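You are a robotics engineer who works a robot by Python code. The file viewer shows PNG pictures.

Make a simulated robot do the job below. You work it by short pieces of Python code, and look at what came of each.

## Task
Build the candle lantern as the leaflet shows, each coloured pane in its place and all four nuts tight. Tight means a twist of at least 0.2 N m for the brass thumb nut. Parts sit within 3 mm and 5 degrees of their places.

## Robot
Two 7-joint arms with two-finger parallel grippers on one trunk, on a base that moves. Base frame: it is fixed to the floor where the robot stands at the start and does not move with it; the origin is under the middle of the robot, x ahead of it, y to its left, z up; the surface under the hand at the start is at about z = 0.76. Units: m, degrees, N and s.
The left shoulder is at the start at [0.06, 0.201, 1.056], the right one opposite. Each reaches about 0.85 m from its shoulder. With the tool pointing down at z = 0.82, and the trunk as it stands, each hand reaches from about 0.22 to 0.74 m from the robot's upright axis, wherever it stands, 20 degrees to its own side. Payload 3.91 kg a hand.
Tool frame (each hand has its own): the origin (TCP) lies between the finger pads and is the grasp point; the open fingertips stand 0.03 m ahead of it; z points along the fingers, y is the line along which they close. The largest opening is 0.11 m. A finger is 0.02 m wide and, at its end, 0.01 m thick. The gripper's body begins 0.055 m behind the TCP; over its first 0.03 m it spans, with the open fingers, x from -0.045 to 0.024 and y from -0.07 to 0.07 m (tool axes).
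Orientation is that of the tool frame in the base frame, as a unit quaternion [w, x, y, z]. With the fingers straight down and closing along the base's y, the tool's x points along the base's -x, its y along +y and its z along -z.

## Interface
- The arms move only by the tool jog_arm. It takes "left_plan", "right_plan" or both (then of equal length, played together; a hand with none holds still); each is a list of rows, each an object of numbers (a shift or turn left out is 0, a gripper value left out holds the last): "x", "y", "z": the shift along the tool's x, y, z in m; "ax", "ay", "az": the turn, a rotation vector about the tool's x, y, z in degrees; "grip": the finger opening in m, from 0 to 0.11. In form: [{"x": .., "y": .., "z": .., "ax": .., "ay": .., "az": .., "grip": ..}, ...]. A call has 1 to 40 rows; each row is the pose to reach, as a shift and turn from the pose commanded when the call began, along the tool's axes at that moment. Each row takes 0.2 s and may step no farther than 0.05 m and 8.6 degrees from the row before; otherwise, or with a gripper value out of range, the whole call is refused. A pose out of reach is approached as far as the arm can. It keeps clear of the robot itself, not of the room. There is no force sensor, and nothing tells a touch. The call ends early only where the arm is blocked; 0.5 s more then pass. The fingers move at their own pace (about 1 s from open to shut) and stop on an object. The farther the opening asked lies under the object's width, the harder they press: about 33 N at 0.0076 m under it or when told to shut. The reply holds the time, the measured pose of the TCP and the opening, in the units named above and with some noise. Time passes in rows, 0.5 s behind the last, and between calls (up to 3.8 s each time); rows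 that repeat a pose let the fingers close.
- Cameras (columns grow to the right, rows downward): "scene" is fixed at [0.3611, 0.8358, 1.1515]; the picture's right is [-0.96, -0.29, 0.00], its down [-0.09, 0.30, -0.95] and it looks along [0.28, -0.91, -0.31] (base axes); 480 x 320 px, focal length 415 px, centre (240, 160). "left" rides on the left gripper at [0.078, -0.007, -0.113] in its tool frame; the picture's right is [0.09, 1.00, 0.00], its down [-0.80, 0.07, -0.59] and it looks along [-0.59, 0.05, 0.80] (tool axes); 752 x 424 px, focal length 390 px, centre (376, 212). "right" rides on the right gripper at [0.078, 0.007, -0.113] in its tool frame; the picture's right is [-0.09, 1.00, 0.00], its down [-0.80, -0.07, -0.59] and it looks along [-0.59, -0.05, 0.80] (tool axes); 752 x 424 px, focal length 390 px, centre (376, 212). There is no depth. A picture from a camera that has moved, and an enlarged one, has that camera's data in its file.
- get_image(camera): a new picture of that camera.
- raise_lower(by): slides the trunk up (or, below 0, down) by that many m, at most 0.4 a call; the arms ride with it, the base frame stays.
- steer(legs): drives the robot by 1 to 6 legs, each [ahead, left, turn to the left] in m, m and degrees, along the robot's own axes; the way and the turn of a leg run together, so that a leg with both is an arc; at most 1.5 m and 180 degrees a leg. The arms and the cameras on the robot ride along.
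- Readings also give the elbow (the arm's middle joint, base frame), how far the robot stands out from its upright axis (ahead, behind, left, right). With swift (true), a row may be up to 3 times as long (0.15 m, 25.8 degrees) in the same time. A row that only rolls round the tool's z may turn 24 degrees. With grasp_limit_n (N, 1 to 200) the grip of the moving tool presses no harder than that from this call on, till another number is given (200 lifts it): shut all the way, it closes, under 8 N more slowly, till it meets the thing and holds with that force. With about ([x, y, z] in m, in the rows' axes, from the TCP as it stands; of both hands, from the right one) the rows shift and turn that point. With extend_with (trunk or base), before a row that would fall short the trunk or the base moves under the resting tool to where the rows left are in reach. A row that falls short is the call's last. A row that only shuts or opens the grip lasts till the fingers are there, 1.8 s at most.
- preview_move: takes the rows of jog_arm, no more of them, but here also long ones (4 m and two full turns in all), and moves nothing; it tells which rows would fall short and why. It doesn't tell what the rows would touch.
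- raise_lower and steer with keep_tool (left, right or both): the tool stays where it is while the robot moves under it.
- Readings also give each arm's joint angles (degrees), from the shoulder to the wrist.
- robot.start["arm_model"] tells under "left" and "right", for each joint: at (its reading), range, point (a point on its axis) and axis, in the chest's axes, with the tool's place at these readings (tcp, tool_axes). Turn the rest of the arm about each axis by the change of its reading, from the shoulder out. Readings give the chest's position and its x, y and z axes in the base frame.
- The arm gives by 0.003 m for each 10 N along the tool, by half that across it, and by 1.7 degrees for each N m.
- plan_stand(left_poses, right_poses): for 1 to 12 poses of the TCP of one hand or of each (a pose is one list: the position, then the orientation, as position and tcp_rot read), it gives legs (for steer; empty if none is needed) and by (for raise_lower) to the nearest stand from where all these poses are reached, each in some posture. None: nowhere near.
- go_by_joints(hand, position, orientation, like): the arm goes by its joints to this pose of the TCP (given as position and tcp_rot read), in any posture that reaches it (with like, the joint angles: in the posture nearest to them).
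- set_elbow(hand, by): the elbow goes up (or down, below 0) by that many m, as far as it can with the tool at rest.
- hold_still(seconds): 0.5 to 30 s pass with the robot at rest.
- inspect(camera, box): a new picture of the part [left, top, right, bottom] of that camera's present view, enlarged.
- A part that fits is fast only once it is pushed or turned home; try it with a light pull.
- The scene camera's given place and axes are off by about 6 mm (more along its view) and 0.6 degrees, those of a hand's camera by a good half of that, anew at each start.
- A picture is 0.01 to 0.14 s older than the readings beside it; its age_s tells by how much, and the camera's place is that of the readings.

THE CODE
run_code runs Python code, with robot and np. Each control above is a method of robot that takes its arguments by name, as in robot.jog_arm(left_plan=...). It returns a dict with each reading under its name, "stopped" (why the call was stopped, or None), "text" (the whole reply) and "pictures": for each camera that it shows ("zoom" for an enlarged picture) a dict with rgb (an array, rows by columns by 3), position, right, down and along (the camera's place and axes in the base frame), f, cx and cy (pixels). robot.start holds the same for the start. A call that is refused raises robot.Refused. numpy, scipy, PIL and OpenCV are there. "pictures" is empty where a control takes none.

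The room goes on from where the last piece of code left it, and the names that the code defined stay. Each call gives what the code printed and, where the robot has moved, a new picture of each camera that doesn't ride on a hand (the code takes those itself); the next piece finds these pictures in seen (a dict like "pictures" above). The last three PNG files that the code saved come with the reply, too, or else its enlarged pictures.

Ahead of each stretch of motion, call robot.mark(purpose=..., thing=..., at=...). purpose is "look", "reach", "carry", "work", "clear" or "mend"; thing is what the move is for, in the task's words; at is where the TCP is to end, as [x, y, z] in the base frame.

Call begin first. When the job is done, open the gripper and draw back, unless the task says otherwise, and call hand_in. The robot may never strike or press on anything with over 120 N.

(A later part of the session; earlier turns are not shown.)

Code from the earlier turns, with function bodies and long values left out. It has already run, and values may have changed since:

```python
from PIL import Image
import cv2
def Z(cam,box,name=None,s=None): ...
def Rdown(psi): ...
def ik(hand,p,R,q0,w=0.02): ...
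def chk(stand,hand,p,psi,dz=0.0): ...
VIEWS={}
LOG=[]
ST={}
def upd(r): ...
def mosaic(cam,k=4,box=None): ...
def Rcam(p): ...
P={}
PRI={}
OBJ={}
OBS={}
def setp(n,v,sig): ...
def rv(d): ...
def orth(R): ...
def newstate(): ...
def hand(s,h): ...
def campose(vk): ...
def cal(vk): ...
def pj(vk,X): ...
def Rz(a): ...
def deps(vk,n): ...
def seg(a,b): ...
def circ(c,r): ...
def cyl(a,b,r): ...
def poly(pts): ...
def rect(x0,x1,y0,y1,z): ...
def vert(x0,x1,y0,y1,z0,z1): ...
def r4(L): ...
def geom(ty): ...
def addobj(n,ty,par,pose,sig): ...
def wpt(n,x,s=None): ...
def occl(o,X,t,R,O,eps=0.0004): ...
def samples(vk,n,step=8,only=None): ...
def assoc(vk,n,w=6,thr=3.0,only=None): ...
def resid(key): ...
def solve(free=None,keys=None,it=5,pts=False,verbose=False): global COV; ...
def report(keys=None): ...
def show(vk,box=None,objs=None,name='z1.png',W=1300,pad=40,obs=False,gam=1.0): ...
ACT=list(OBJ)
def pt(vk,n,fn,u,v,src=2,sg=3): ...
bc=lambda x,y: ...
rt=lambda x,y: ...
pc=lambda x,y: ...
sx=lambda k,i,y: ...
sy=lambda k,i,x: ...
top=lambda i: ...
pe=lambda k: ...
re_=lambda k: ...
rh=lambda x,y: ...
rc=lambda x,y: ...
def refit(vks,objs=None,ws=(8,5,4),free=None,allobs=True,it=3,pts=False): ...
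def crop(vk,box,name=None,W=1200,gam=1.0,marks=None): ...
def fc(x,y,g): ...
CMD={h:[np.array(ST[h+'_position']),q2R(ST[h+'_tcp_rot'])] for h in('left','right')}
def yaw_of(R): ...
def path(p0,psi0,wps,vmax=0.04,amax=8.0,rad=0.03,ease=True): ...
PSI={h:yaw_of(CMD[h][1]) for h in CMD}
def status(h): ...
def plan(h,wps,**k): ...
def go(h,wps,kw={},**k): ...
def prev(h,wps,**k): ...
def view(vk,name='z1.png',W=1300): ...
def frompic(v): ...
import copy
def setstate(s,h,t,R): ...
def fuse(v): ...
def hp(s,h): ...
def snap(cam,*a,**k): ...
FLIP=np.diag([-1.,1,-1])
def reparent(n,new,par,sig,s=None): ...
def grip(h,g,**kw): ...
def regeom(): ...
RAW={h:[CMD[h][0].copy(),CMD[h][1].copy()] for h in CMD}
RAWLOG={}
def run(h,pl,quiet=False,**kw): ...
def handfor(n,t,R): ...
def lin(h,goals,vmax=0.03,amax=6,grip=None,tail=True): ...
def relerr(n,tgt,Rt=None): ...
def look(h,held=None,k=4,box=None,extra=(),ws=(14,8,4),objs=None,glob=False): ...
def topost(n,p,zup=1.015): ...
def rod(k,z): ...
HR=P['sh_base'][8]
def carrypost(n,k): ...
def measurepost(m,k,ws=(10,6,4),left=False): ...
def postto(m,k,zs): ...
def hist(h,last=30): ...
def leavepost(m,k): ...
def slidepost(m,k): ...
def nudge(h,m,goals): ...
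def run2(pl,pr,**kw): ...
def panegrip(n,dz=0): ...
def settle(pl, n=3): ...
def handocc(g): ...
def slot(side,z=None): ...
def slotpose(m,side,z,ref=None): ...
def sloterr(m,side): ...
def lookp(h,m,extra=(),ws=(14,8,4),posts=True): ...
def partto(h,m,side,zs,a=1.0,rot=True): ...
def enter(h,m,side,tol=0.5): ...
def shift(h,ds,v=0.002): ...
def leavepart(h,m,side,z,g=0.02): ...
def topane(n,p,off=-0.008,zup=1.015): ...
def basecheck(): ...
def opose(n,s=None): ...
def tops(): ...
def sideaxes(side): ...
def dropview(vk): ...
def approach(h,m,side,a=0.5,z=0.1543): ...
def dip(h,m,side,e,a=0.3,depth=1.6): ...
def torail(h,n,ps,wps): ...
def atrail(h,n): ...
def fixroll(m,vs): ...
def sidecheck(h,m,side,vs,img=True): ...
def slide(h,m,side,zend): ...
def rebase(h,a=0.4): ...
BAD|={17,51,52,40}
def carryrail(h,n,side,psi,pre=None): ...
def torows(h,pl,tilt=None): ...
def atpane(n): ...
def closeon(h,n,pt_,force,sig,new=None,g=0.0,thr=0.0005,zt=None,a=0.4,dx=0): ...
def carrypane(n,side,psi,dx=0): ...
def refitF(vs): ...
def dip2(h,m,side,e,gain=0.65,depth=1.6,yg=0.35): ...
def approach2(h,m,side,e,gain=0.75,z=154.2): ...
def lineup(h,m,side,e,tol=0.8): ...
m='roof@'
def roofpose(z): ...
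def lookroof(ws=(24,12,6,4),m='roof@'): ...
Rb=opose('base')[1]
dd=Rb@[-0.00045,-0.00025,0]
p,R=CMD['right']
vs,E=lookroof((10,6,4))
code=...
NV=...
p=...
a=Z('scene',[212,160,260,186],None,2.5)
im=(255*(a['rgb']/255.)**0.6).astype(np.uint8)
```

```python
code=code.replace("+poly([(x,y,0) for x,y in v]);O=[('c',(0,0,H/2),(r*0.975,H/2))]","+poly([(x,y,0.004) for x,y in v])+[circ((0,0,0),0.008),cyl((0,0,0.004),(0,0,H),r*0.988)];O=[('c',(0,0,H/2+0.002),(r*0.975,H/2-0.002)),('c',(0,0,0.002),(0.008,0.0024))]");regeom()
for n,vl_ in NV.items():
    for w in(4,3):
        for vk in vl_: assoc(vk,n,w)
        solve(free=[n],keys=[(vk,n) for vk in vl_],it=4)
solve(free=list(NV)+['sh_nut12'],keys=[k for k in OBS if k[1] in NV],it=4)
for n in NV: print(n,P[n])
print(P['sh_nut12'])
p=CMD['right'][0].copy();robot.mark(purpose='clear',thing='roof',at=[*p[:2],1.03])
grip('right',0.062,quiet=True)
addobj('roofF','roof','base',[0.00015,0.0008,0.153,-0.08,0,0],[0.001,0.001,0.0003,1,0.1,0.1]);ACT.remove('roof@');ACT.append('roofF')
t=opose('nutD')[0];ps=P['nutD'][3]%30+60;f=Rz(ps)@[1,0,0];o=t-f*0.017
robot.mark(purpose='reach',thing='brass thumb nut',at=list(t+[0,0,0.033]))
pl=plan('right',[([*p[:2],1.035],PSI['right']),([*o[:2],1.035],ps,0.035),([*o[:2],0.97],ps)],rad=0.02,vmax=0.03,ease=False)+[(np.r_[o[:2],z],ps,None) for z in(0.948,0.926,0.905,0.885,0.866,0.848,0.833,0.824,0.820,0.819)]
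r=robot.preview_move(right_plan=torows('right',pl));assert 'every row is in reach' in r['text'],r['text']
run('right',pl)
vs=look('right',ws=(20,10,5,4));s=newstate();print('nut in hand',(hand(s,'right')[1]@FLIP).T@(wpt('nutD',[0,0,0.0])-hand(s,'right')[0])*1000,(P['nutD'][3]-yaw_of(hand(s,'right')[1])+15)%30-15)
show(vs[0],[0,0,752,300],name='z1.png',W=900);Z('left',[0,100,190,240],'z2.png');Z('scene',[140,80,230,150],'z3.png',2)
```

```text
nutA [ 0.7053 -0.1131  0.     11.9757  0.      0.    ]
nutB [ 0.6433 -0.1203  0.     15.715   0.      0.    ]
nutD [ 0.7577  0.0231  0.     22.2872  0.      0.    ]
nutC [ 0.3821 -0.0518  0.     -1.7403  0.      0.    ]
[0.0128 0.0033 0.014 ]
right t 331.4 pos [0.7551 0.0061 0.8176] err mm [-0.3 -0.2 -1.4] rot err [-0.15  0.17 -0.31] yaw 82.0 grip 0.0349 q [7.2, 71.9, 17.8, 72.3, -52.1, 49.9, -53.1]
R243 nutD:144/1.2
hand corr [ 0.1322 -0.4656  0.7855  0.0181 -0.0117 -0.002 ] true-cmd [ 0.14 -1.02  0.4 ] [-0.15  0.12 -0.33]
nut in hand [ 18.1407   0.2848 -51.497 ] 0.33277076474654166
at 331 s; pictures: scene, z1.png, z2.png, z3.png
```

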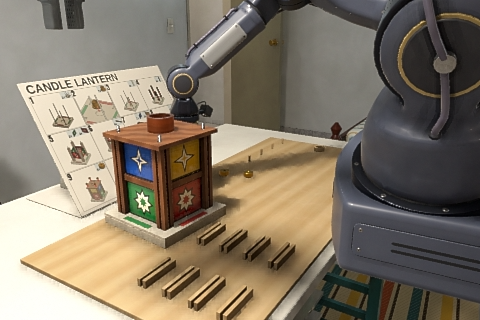

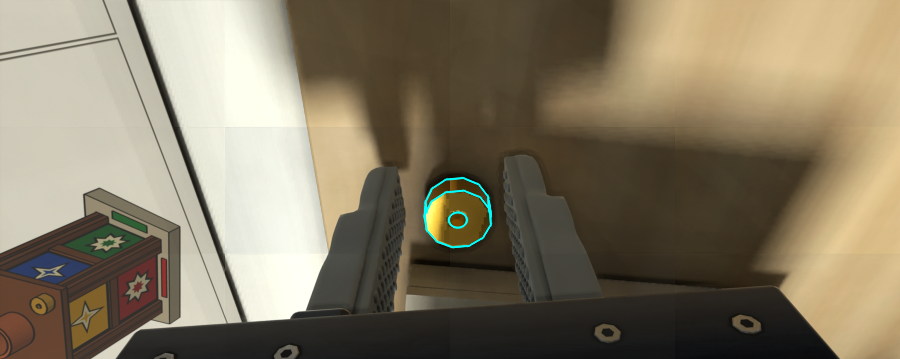

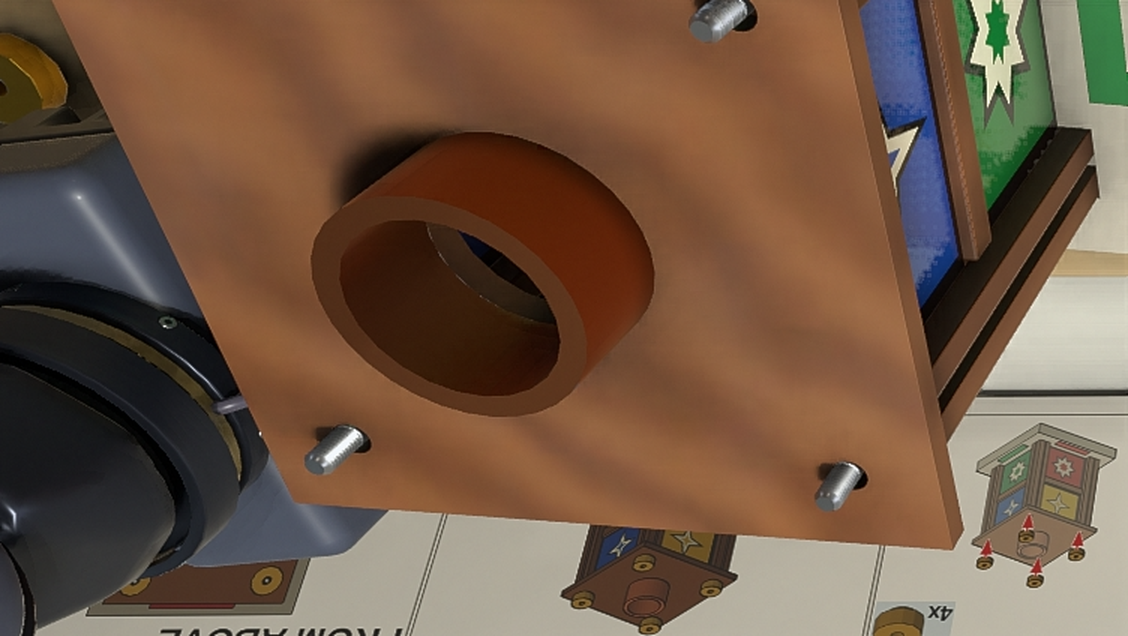

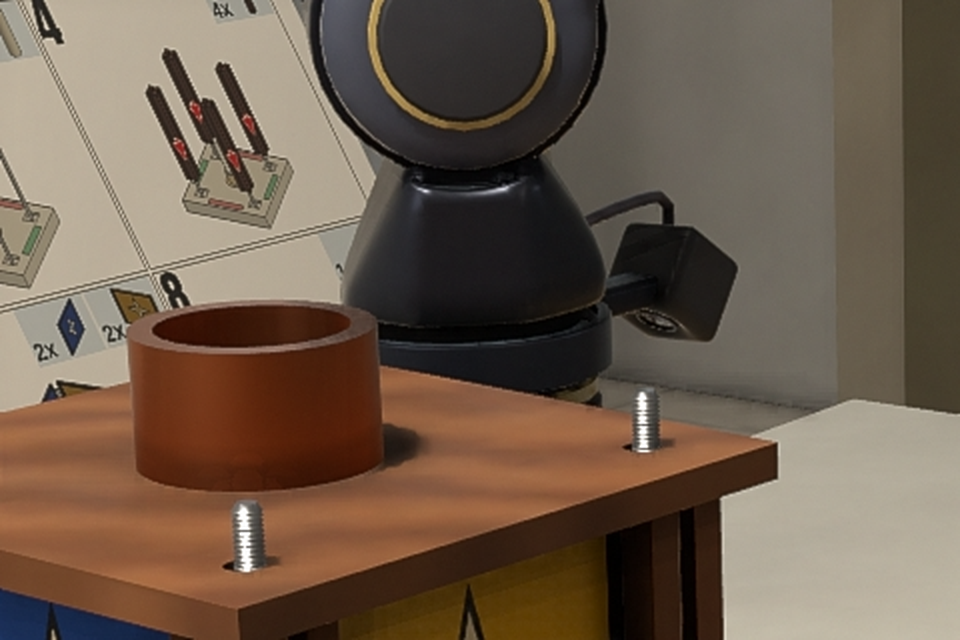

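```python
rebase('right',0.6);t=opose('nutD')[0];p,R=CMD['right'];R=Rdown(ps)
run('right',lin('right',[(t-f*0.013+[0,0,0.041],R,0.006),(t-f*0.0004+[0,0,0.0335],R,0.004)]))
vs=look('right',ws=(16,8,5,4));s=newstate();print('nut in hand',(hand(s,'right')[1]@FLIP).T@(wpt('nutD',[0,0,0.0])-hand(s,'right')[0])*1000,(P['nutD'][3]-yaw_of(hand(s,'right')[1])+15)%30-15)
show(vs[0],[280,100,480,260],name='z1.png',W=900)
```

```text
right t 333.2 pos [0.7558 0.0228 0.8012] err mm [-1.9  0.  -0.2] rot err [-0.1  -0.24  0.33] yaw 82.6 grip 0.0349 q [5.7, 74.6, 16.9, 71.2, -52.9, 48.1, -51.6]
R244 nutD:161/1.2
hand corr [ 0.1833 -0.5064  0.6956  0.0159 -0.0115 -0.004 ] true-cmd [-1.16 -0.74  0.91] [-0.06 -0.29  0.28]
nut in hand [  1.2949  -0.874  -34.4176] -0.2803002586438339
at 333 s; pictures: scene, z1.png
```

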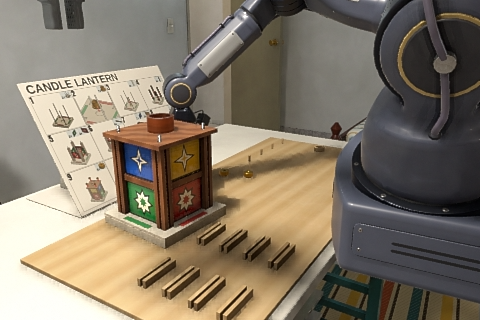

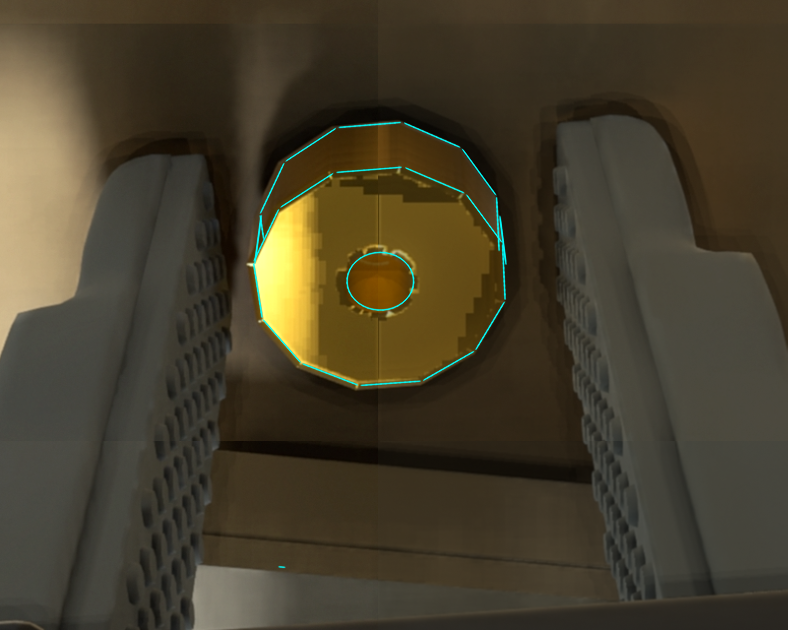

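```python
def nutclose(n,force=25):
    s=newstate();th,Rh=hand(s,'right');o=opose(n)[0];rebase('right',0.7);t,R=CMD['right'];g=o+[0,0,0.0333];g[:2]=t[:2]+(g-t)[:2]*0.8
    reparent(n,n+'@','right',[0.001,0.0003,0.0008,3,0.1,1.0],s);m=n+'@';P[m][:3]=[0,0.0002,-0.0333];P[m][3]=0.2;P[m][4]=0;PRI[m][0][:]=P[m]
    run('right',lin('right',[(g,R)],grip=0.0)*4,grasp_limit_n=force);return m
def nutover(m,k,wps,ps,gap=0.003):
    t=rod(k,HR+gap+0.0333);robot.mark(purpose='carry',thing='brass thumb nut',at=list(t))
    pl=wps(t)+[(t+[0,0,dz],ps,None) for dz in(0.005,0.003,0.0015,0.0006,0)]
    r=robot.preview_move(right_plan=torows('right',pl[:40]));assert 'every row is in reach' in r['text'],r['text']
    run('right',pl)
def looknut(m,k,ws=(20,10,5,4),cams=('right','left','scene'),hist_=True):
    vs=[];s=newstate()
    for c in cams:
        if c=='right': vs.append(snap('right',4))
        if c=='left': vs.append(snap('left',4,[0,30,376,240]))
        if c=='scene': vs.append(snap('scene',6,objs=[m],pad=8))
    for w in ws:
        keys=[(vk,n) for vk in vs for n in VIEWS[vk]['objs'] if assoc(vk,n,w)]
        solve(free=[hp(s,'left'),hp(s,'right'),m],keys=keys+([k_ for k_ in OBS if k_[1]==m and k_ not in keys] if hist_ else []),it=3)
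    report(keys);print(m,P[m]*[1e3,1e3,1e3,1,1,1]);hist('right',1);d=relerr(m,rod(k,HR));return vs,d
m=nutclose('nutD');p=CMD['right'][0];t=opose('nutD')[0];o=t-f*0.018;ps0=PSI['right']
def wps(tt):
    a=[(x[0],x[1],None) for x in lin('right',[(p+[0,0,0.003],CMD['right'][1],0.003),(np.r_[t[:2]-f[:2]*0.014,0.81],CMD['right'][1],0.008),(np.r_[o[:2],0.822],CMD['right'][1],0.013)],tail=False)]
    return a+path(np.r_[o[:2],0.822],ps0,[([*o[:2],0.94],ps0),([*o[:2],1.02],ps0+45),([*tt[:2],1.02],190),(tt+[0,0,0.009],190)],rad=0.015,vmax=0.028,ease=False)
nutover(m,'D',wps,190);print(LOG[-1]['text'])
vs,d=looknut(m,'D');show(vs[0],[0,0,752,300],name='z1.png',W=1000);show(vs[2],None,[m,'base'],name='z2.png',W=900,pad=60)
```

```text
right t 334.4 pos [0.758  0.0246 0.7992] err mm [ 0.5  1.6 -2. ] rot err [-0.21  0.19  0.08] yaw 82.6 grip 0.0248 q [5.5, 75.0, 17.0, 70.6, -52.7, 48.4, -51.8]
right t 340.1 pos [0.7663 0.0866 0.9986] err mm [ 0.6  1.4 -1.2] rot err [-0.1  -0.12 -0.13] yaw -170.1 grip 0.0248 q [3.6, 62.2, 41.6, 70.9, -57.2, 75.7, -151.5]
time_s: 340.1
left_position: [0.7002, 0.4196, 1.1674]
left_tcp_rot: [0.001, 0.167, 0.986, -0.003]
left_gripper_width: 0.0163
left_joint angles: [3.0, 14.7, 6.6, 90.7, -22.1, 76.7, -1.3]
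left_elbow: [0.4085, 0.5177, 1.4404]
right_position: [0.7663, 0.0866, 0.9986]
right_tcp_rot: [0.001, 0.996, 0.086, 0.001]
right_gripper_width: 0.0248
right_joint angles: [3.6, 62.2, 41.6, 70.9, -57.2, 75.7, -151.5]
right_elbow: [0.525, -0.1012, 1.2763]
right joints allow a turn about the tool's z of: [360.0, -20.0]
trunk travel left (down, up): [-0.58, 0.01]
robot x, y, heading: [0.2127, 0.2221, -8.9]
stands out: [0.668, 0.287, 0.384, 0.354]
chest position: [0.217, 0.2242, 1.1392]
chest axes: [[0.9877, -0.1561, -0.0023], [0.1561, 0.9877, -0.0004], [0.0024, 0.0001, 1.0]]
R246 base:39/1.1 nutA:71/0.6 nutB:56/0.5 postD:26/1.6 rail4F:32/1.4 roofF:138/0.5 nutD@:113/1.3
L246 base:119/0.2 nutA:13/0.9 postC:28/0.4 postB:41/0.4 postA:27/0.5 rail1F:33/1.1 rail2F:30/2.3 roofF:199/0.3 nutD@:11/0.9
S246 roofF:61/0.6 nutD@:13/0.6
nutD@ [ -1.17    -0.0128 -32.329    2.5929  -0.0118   1.5044]
146 [0.766 0.086 0.999] true-raw [-0.1 -1.1  0.3] [-0.02 -0.24  0.03] read-raw [ 0.1 -0.7 -0.1] [0.217, 0.2242, 1.1392] [0.0024, 0.0001]
nutD@ off mm (base axes) [1.26 1.73 3.17] lean deg [-1.54 -0.8 ] yaw rel 31.77
at 340 s; pictures: scene, z1.png, z2.png
```

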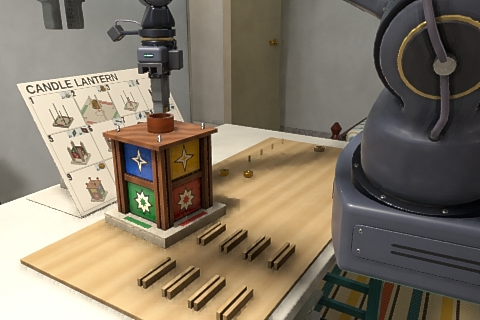

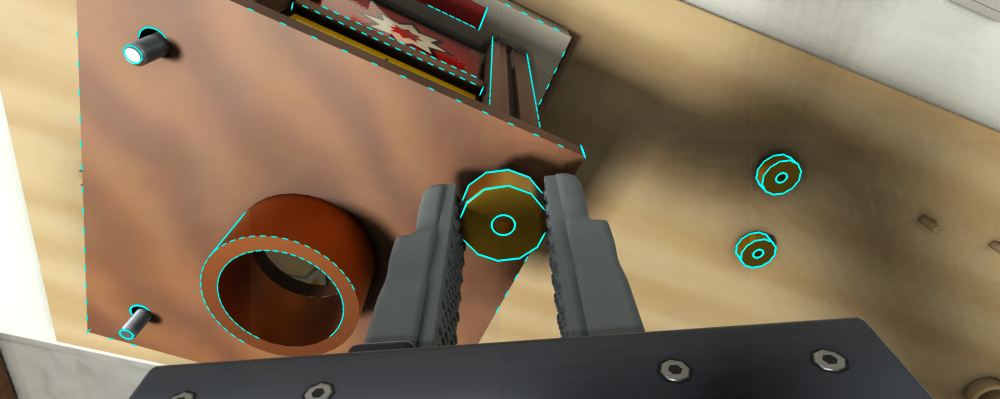

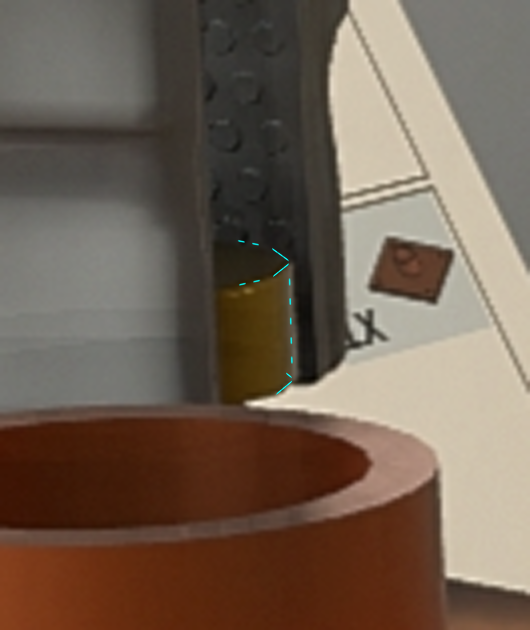

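```python
def upright(m,vs):
    PRI[m][1][5]=0.1;PRI[m][0][5]=0;P[m][5]=0;PRI[m][1][3]=0.5
    for w in(6,4):
        for vk in vs: assoc(vk,m,w)
        solve(free=[m],keys=[(vk,m) for vk in vs])
    print(m,P[m]*[1e3,1e3,1e3,1,1,1])
upright(m,vs);d=relerr(m,rod('D',HR))
def nutstep(m,k,d,z,gain=0.7,v=0.001):
    Rb=opose('base')[1];p,R=CMD['right'];dd=Rb@np.r_[-d[:2]*gain,0]/1000
    goals=[(p+dd+[0,0,(z-d[2])/1000],R,v)]
    if z<0.5<d[2]-0.3: goals=[(p+dd+[0,0,(0.7-d[2])/1000],R,v)]+goals
    run('right',lin('right',goals))
nutstep(m,'D',d,1.2)
vs,d=looknut(m,'D',(8,5,4),cams=('right',));show(vs[0],[320,110,440,210],name='z1.png',W=900,gam=0.7)
```

```text
nutD@ [ -0.8508  -0.0338 -32.5431   0.8555  -0.0107   0.0181]
nutD@ off mm (base axes) [0.97 1.59 2.96] lean deg [-0.24 -0.08] yaw rel 30.03
right t 341.2 pos [0.7644 0.0848 0.996 ] err mm [-0.3  0.5 -2.1] rot err [-0.1  -0.12 -0.13] yaw -170.1 grip 0.0248 q [3.8, 62.2, 41.5, 71.3, -57.3, 75.4, -151.3]
R247 base:36/1.1 nutA:74/0.7 nutB:56/0.4 postD:26/1.6 rail4F:31/1.3 roofF:138/0.5 nutD@:119/1.0
nutD@ [ -1.1821  -0.0089 -31.9522   1.5916  -0.0377   0.081 ]
147 [0.765 0.086 0.997] true-raw [-0.1 -0.5  0.4] [-0.03 -0.24  0.05] read-raw [-0.8 -1.7 -0.9] [0.217, 0.2242, 1.1392] [0.0023, 0.0001]
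nutD@ off mm (base axes) [0.35 1.21 1.9 ] lean deg [-0.29 -0.13] yaw rel 30.79
at 341 s; pictures: scene, z1.png
```

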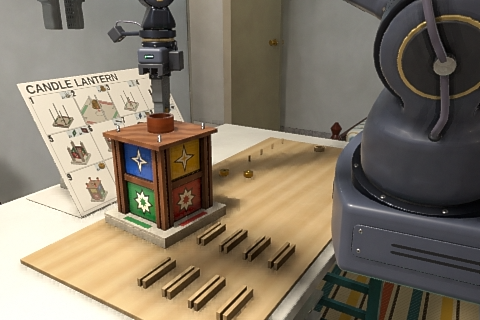

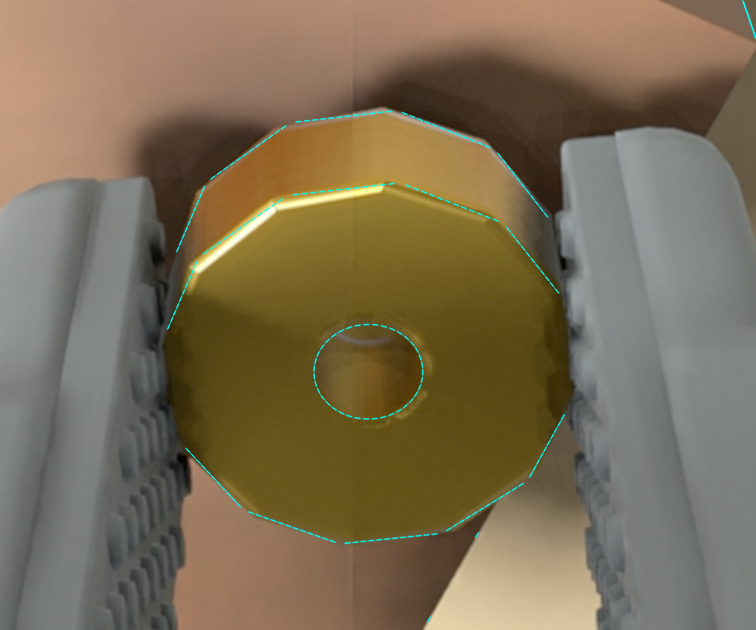

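```python
P[m][:3]=[-0.00095,0,-0.0324];PRI[m][0][:]=P[m];PRI[m][1][:3]=[0.00002,0.00005,0.00002];d=relerr(m,rod('D',HR))
nutstep(m,'D',d,-2.0,gain=0.75)
vs,d=looknut(m,'D',(8,5,4));show(vs[0],[320,110,440,210],name='z1.png',W=900,gam=0.7);show(vs[1],None,[m],name='z2.png',W=900,pad=80,gam=0.7)
```

```text
nutD@ off mm (base axes) [0.16 1.09 1.45] lean deg [-0.29 -0.13] yaw rel 30.79
right t 342.5 pos [0.7649 0.0846 0.993 ] err mm [ 0.6  1.  -1.6] rot err [-0.11 -0.01 -0.13] yaw -170.1 grip 0.0248 q [3.9, 62.5, 41.3, 71.4, -57.5, 75.0, -151.3]
R248 base:38/1.3 nutA:73/0.6 nutB:56/0.5 postD:26/1.6 rail4F:32/1.3 roofF:134/0.6 nutD@:123/1.0
L248 base:119/0.2 nutA:13/0.8 postC:28/0.4 postB:41/0.5 postA:27/0.5 rail1F:33/1.1 rail2F:30/2.2 roofF:198/0.3 nutD@:11/1.6
S248 roofF:59/0.5 nutD@:9/0.9
nutD@ [ -0.953   -0.025  -32.3951   2.288   -0.0596   0.1452]
148 [0.765 0.085 0.994] true-raw [ 0.4 -0.4  0.2] [-0.04 -0.2   0.05] read-raw [ 0.1 -1.1 -0.5] [0.217, 0.2242, 1.1392] [0.0023, 0.0]
nutD@ off mm (base axes) [ 0.43  0.55 -2.28] lean deg [-0.3  -0.15] yaw rel 31.48
at 343 s; pictures: scene, z1.png, z2.png
```

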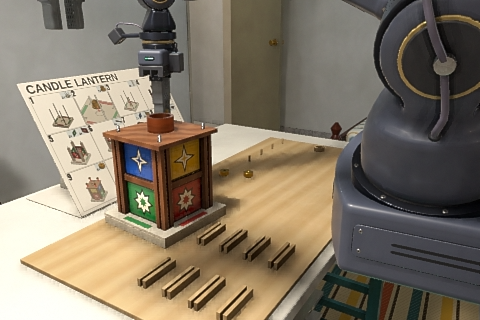

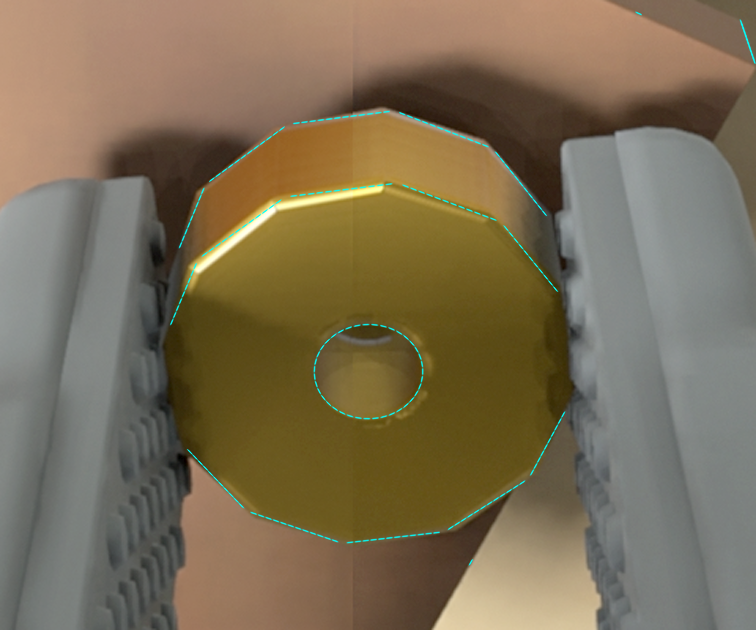

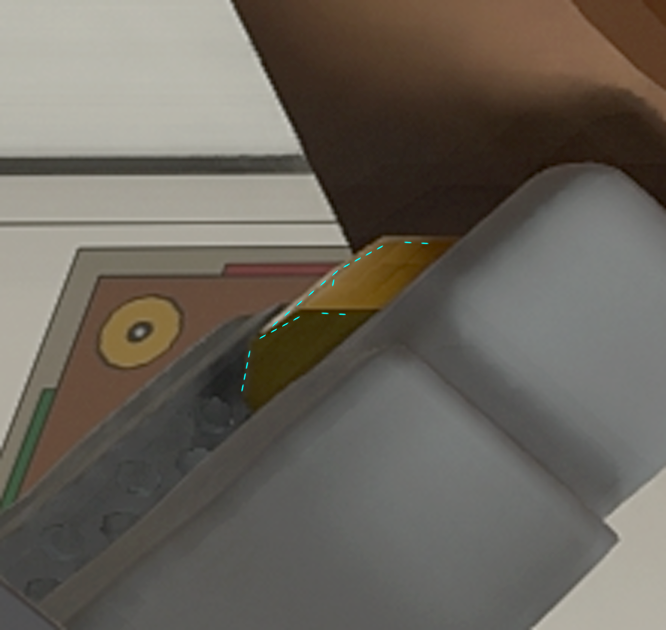

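```python
nutstep(m,'D',d,-5.0,gain=0.4,v=0.0012)
vs,d=looknut(m,'D',(8,5,4),cams=('right',));show(vs[0],[320,110,440,210],name='z1.png',W=900,gam=0.7)
```

```text
right t 343.4 pos [0.7643 0.0867 0.9915] err mm [ 0.3  3.2 -0.4] rot err [-0.11 -0.01 -0.13] yaw -170.1 grip 0.0248 q [3.9, 62.6, 41.2, 71.6, -57.6, 74.7, -151.1]
R249 base:38/1.3 nutA:73/0.6 nutB:56/0.5 postD:26/1.7 rail4F:32/1.3 roofF:133/0.5 nutD@:125/1.1
nutD@ [ -0.9547  -0.0227 -32.3899   2.4395  -0.0532   0.163 ]
149 [0.765 0.086 0.991] true-raw [0.1 0.3 0.4] [-0.04 -0.2   0.03] read-raw [-0.3  1.1  0.8] [0.217, 0.2242, 1.1392] [0.0024, 0.0001]
nutD@ off mm (base axes) [-0.22  0.88 -4.77] lean deg [-0.31 -0.15] yaw rel 31.62
at 343 s; pictures: scene, z1.png
```

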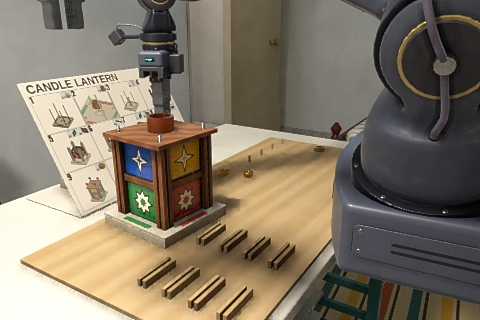

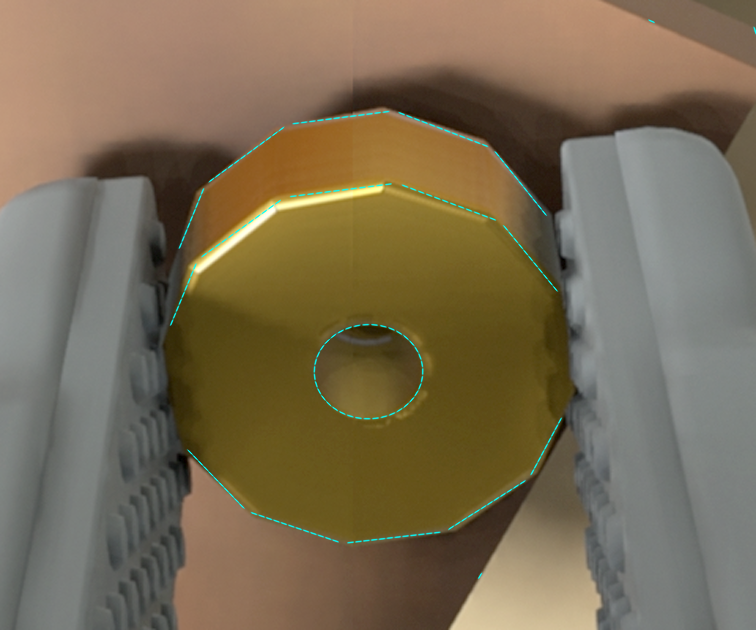

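```python
nutstep(m,'D',d,-7.2,gain=0.6,v=0.0012)
vs,d=looknut(m,'D',(8,5,4),cams=('right',));show(vs[0],[320,110,440,210],name='z1.png',W=900,gam=0.7)
```

```text
right t 344.4 pos [0.7652 0.0854 0.9885] err mm [ 1.2  2.5 -1. ] rot err [ 0.22  0.13 -0.13] yaw -170.1 grip 0.0248 q [4.9, 63.3, 42.7, 71.7, -58.7, 75.1, -150.9]
R250 base:36/1.5 nutA:74/0.6 nutB:56/0.5 postD:26/1.6 rail4F:32/1.5 roofF:131/0.5 nutD@:123/1.1
nutD@ [ -0.9578  -0.0204 -32.3859   2.6282  -0.0532   0.1779]
150 [0.765 0.085 0.989] true-raw [0.2 0.1 0.4] [ 0.28 -0.03  0.05] read-raw [0.7 0.3 0.2] [0.2172, 0.2242, 1.1394] [0.0025, 0.0001]
nutD@ off mm (base axes) [-0.1   0.28 -7.21] lean deg [-0.06 -0.41] yaw rel 31.82
at 344 s; pictures: scene, z1.png
```

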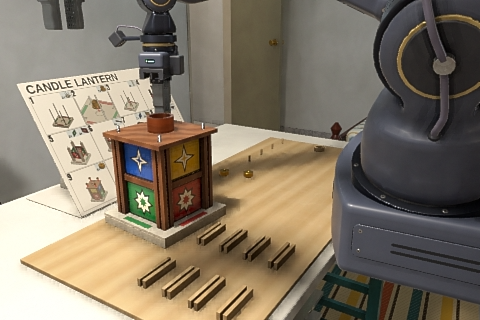

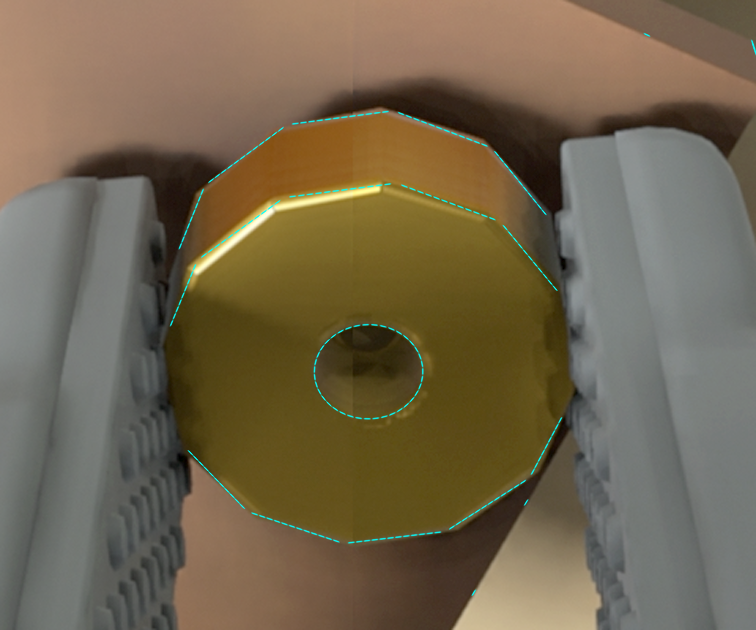

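```python
nutstep(m,'D',d,-10.2,gain=0.3,v=0.0012)
vs,d=looknut(m,'D',(8,5,4),cams=('right',));show(vs[0],[320,110,440,210],name='z1.png',W=900,gam=0.7)
```

```text
right t 345.3 pos [0.7652 0.0853 0.9885] err mm [1.2 2.5 2. ] rot err [ 0.22  0.13 -0.13] yaw -170.1 grip 0.0248 q [4.9, 63.5, 42.6, 71.5, -58.7, 75.2, -151.1]
R251 base:36/1.4 nutA:74/0.6 nutB:56/0.5 postD:26/1.5 rail4F:32/1.5 roofF:131/0.5 nutD@:123/1.1
nutD@ [ -0.9604  -0.0199 -32.3814   2.7925  -0.0462   0.1898]
151 [0.765 0.085 0.989] true-raw [0.2 0.1 3.3] [ 0.3  -0.03  0.06] read-raw [0.7 0.3 3.2] [0.2157, 0.2243, 1.1402] [0.0018, 0.0003]
nutD@ off mm (base axes) [-0.09  0.27 -7.22] lean deg [-0.07 -0.43] yaw rel 31.99
at 345 s; pictures: scene, z1.png
```

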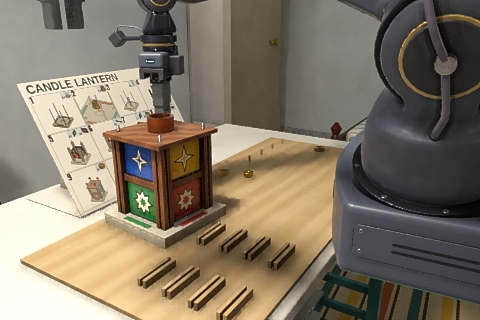

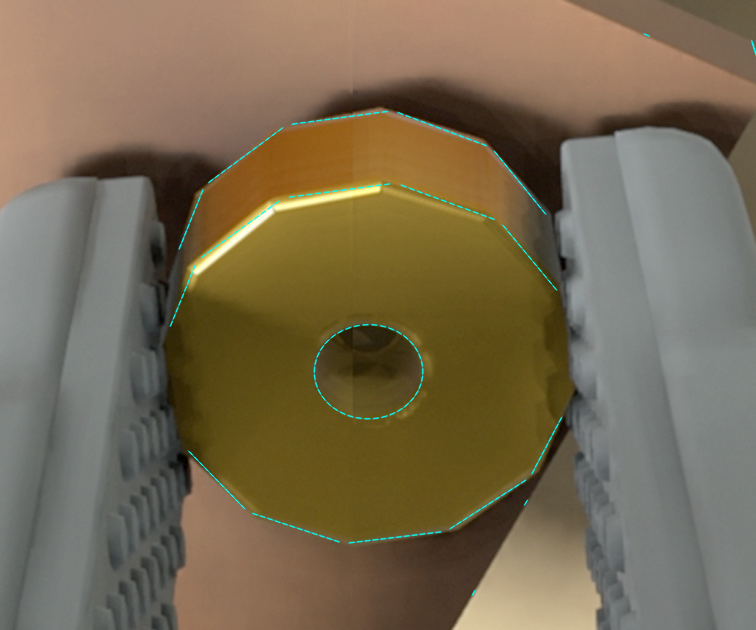

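```python
BAD.add(newstate())
def rawrun(h,rows,about=None,**kw):
    if about is not None: kw['about']=[float(a) for a in about]
    r=upd(robot.jog_arm(**{h+'_plan':rows},**kw));w=rows[-1]
    d=np.array([w.get(k,0) for k in'xyz']);Rr=rv([w.get(k,0) for k in('ax','ay','az')])
    if about is not None: d=d+np.array(about)-Rr@np.array(about)
    dw=RAW[h][1]@d
    RAW[h]=[RAW[h][0]+dw,RAW[h][1]@Rr];CMD[h]=[CMD[h][0]+dw,CMD[h][1]@Rr];PSI[h]-=w.get('az',0);RAWLOG[len(LOG)]=copy.deepcopy(RAW)
    if r.get('stopped') or 'short' in r['text']: print(r['text'])
    return r
def angles(A,vmax=22):
    n=int(np.ceil(abs(A)/vmax+0.9));w=np.ones(n)
    if n>2: w[0]=0.55;w[-1]=0.55
    return list(np.cumsum(w)/w.sum()*A)
def allowed(h='right'): return ST.get(h+" joints allow a turn about the tool's z of")
robot.mark(purpose='work',thing='brass thumb nut',at=list(rod('D',0.161+0.0324)))
rows=[dict(z=-0.0017)]+[dict(z=-0.0017,az=float(a)) for a in angles(330)]
try:
    r=rawrun('right',rows,about=[0.00096,0,0]);status('right');print(allowed())
    vs,d=looknut(m,'D',(14,8,5,4),cams=('right','left'));show(vs[0],[0,0,752,300],name='z1.png',W=1000);show(vs[0],[320,110,440,210],name='z2.png',W=800,gam=0.7)
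except robot.Refused as ex: print('refused',ex)
```

```text
right t 349.1 pos [0.7644 0.0842 0.9865] err mm [ 0.2  1.8 -1.7] rot err [ 0.21  0.44 -0.12] yaw -140.1 grip 0.0248 q [-28.1, 57.7, -19.6, 71.0, -2.9, 58.9, 149.3]
[50.0, -350.0]
R252 base:15/0.1 nutA:58/0.4 postD:18/1.8 roofF:152/0.6 nutD@:120/1.5
L252 base:119/0.2 nutA:14/0.9 postC:28/0.5 postB:42/0.5 postA:28/0.5 rail1F:33/1.0 rail2F:30/2.2 roofF:197/0.3 nutD@:16/1.3
nutD@ [ -0.9515  -0.0218 -32.3746   2.9335  -0.0416   0.212 ]
152 [0.765 0.085 0.988] true-raw [0.3 0.4 0.6] [0.12 0.3  0.13] read-raw [-0.3 -0.3 -0.5] [0.216, 0.2244, 1.1402] [0.002, 0.0004]
nutD@ off mm (base axes) [-0.19  0.4  -8.26] lean deg [ 0.25 -0.22] yaw rel -27.79
at 349 s; pictures: scene, z1.png, z2.png
```

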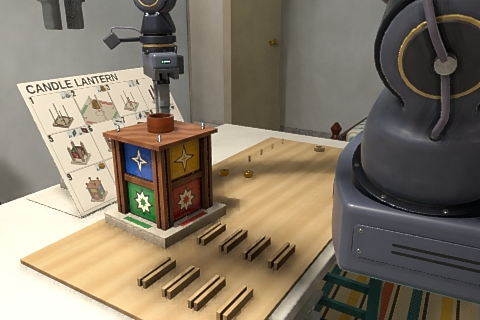

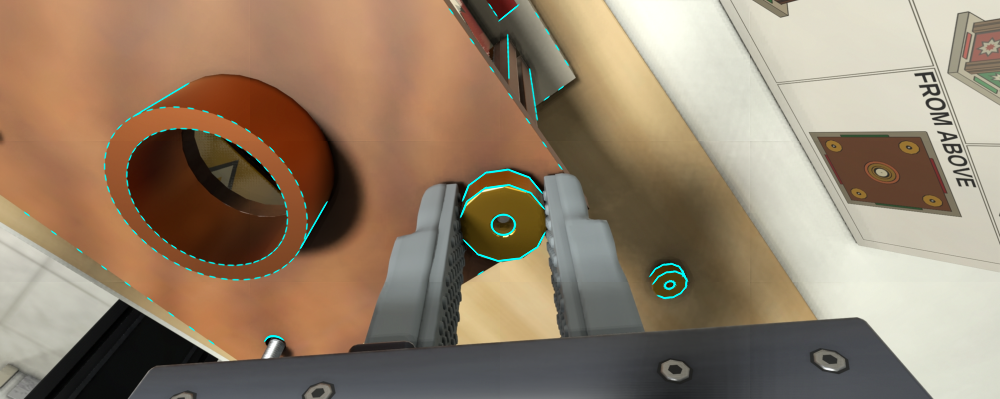

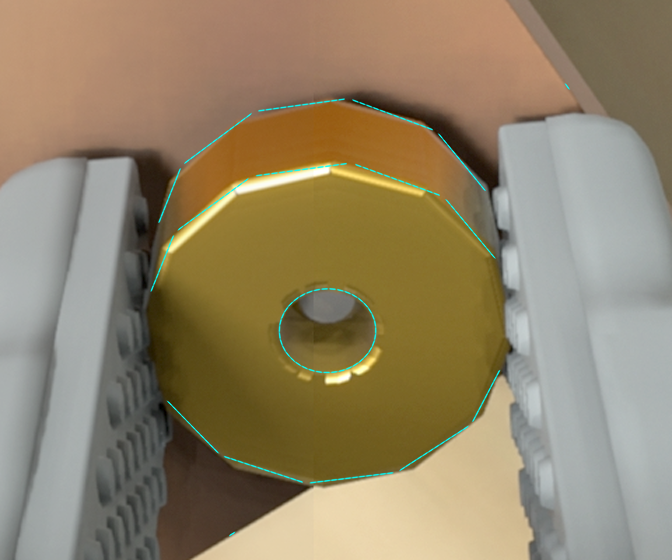

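```python
from scipy.ndimage import gaussian_filter1d
def polyyaw(vk,n,dbg=False):
    """yaw correction of the 12-gon from its outline; returns (dyaw, dx, dy, r) in the object's frame"""
    v=VIEWS[vk];s=v['s'];t,R=opose(n,s);o,_=campose(vk);ol=(o-t)@R;a0=np.arctan2(ol[1],ol[0])
    th=a0+np.radians(np.r_[np.arange(-52,52.1,1.0),np.arange(128,232.1,1.0)]);z=np.where(np.cos(th-a0)>0,0.0041,0.0139)
    rr=np.arange(0.0112,0.0146,0.00004)
    X=np.stack([np.cos(th)[:,None]*rr,np.sin(th)[:,None]*rr,z[:,None]+0*rr],-1).reshape(-1,3)@R.T+t
    u=pj(vk,X).reshape(len(th),len(rr),2).astype(np.float32)-0.5
    pr=cv2.remap(v['rgb'],u[...,0],u[...,1],cv2.INTER_LINEAR).astype(np.float32)
    ch=np.stack([(pr[...,1]-pr[...,2])/(pr.sum(-1)+20)*300,pr.mean(-1)*0.35],-1)
    g=np.linalg.norm(gaussian_filter1d(gaussian_filter1d(ch,2.5,axis=1,order=1),1,axis=0),axis=2);g[:,:8]=0;g[:,-8:]=0
    r=rr[np.argmax(g,1)]*1000;near=(np.cos(th-a0)>0)*1.0;best=[]
    for ph in np.arange(-15,15,0.5):
        d=(np.degrees(th)-ph+15)%30-15;y=r-12.4/np.cos(np.radians(d));A=np.c_[near,1-near,np.cos(th),np.sin(th)];w=np.ones(len(y))
        for _ in range(6):
            c=np.linalg.lstsq(A*w[:,None],y*w,rcond=1e-3)[0];e=y-A@c;w=1/np.sqrt(1+(e/0.08)**2)
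        best.append((np.mean(np.log1p((e/0.08)**2)),ph))
    best.sort();return best[0][1],round(best[0][0],2),round(best[-1][0],2)
for vk in('R246','R247','R250','R252'): print(vk,P[m][3],polyyaw(vk,m))
print(P['nutD'][3],polyyaw('R244','nutD'),polyyaw('R198','nutD'))
```

```text
R246 2.93352998060575 (np.float64(2.5), np.float64(1.22), np.float64(2.04))
R247 2.93352998060575 (np.float64(2.5), np.float64(1.26), np.float64(2.04))
R250 2.93352998060575 (np.float64(3.0), np.float64(1.03), np.float64(2.02))
R252 2.93352998060575 (np.float64(5.5), np.float64(1.09), np.float64(2.25))
22.287220616971513 (np.float64(1.5), np.float64(1.02), np.float64(2.17)) (np.float64(0.5), np.float64(0.48), np.float64(2.12))
at 349 s; pictures: none, as the robot has not moved
```

```python
import inspect as _i
print(status('right'))
print(CMD['right'],RAW['right'],PSI)
print(m,P[m],OBJ[m])
print({k:(OBJ[k],P[k]) for k in OBJ if k.startswith('nut')})
```

```text
right t 349.1 pos [0.7644 0.0842 0.9865] err mm [ 0.2  1.8 -1.7] rot err [ 0.21  0.44 -0.12] yaw -140.1 grip 0.0248 q [-28.1, 57.7, -19.6, 71.0, -2.9, 58.9, 149.3]
None
[array([0.7642, 0.0824, 0.9882]), array([[ 0.766 ,  0.6428,  0.    ],
       [ 0.6428, -0.766 ,  0.    ],
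       [ 0.    ,  0.    , -1.    ]])] [array([0.7647, 0.0845, 0.987 ]), array([[ 0.7672,  0.6414, -0.    ],
       [ 0.6414, -0.7672,  0.    ],
       [ 0.    , -0.0001, -1.    ]])] {'left': np.float64(-19.0), 'right': np.float64(-140.00000000000006)}
nutD@ [-0.001  -0.     -0.0324  2.9335 -0.0416  0.212 ] {'type': 'nut12', 'par': 'right'}
{'nutA': ({'type': 'nut12', 'par': 'board'}, array([ 0.7053, -0.1131,  0.    , 11.9757,  0.    ,  0.    ])), 'nutB': ({'type': 'nut12', 'par': 'board'}, array([ 0.6433, -0.1203,  0.    , 15.715 ,  0.    ,  0.    ])), 'nutC': ({'type': 'nut12', 'par': 'board'}, array([ 0.3821, -0.0518,  0.    , -1.7403,  0.    ,  0.    ])), 'nutD': ({'type': 'nut12', 'par': 'board'}, array([ 0.7577,  0.0231,  0.    , 22.2872,  0.    ,  0.    ])), 'nutD@': ({'type': 'nut12', 'par': 'right'}, array([-0.001 , -0.    , -0.0324,  2.9335, -0.0416,  0.212 ]))}
at 349 s; pictures: none, as the robot has not moved
```

```python
from PIL import Image
a=robot.get_image(camera='right')['pictures']['right']['rgb'];b=robot.get_image(camera='left')['pictures']['left']['rgb'];c=robot.get_image(camera='scene')['pictures']['scene']['rgb']
Image.fromarray(np.asarray(a).astype('uint8')).resize((1504,848)).save('a.png');Image.fromarray(np.asarray(b).astype('uint8')).resize((1504,848)).save('b.png');Image.fromarray(np.asarray(c).astype('uint8')).resize((1440,960)).save('c.png')
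```

```text
at 349 s; pictures: a.png, b.png, c.png
```

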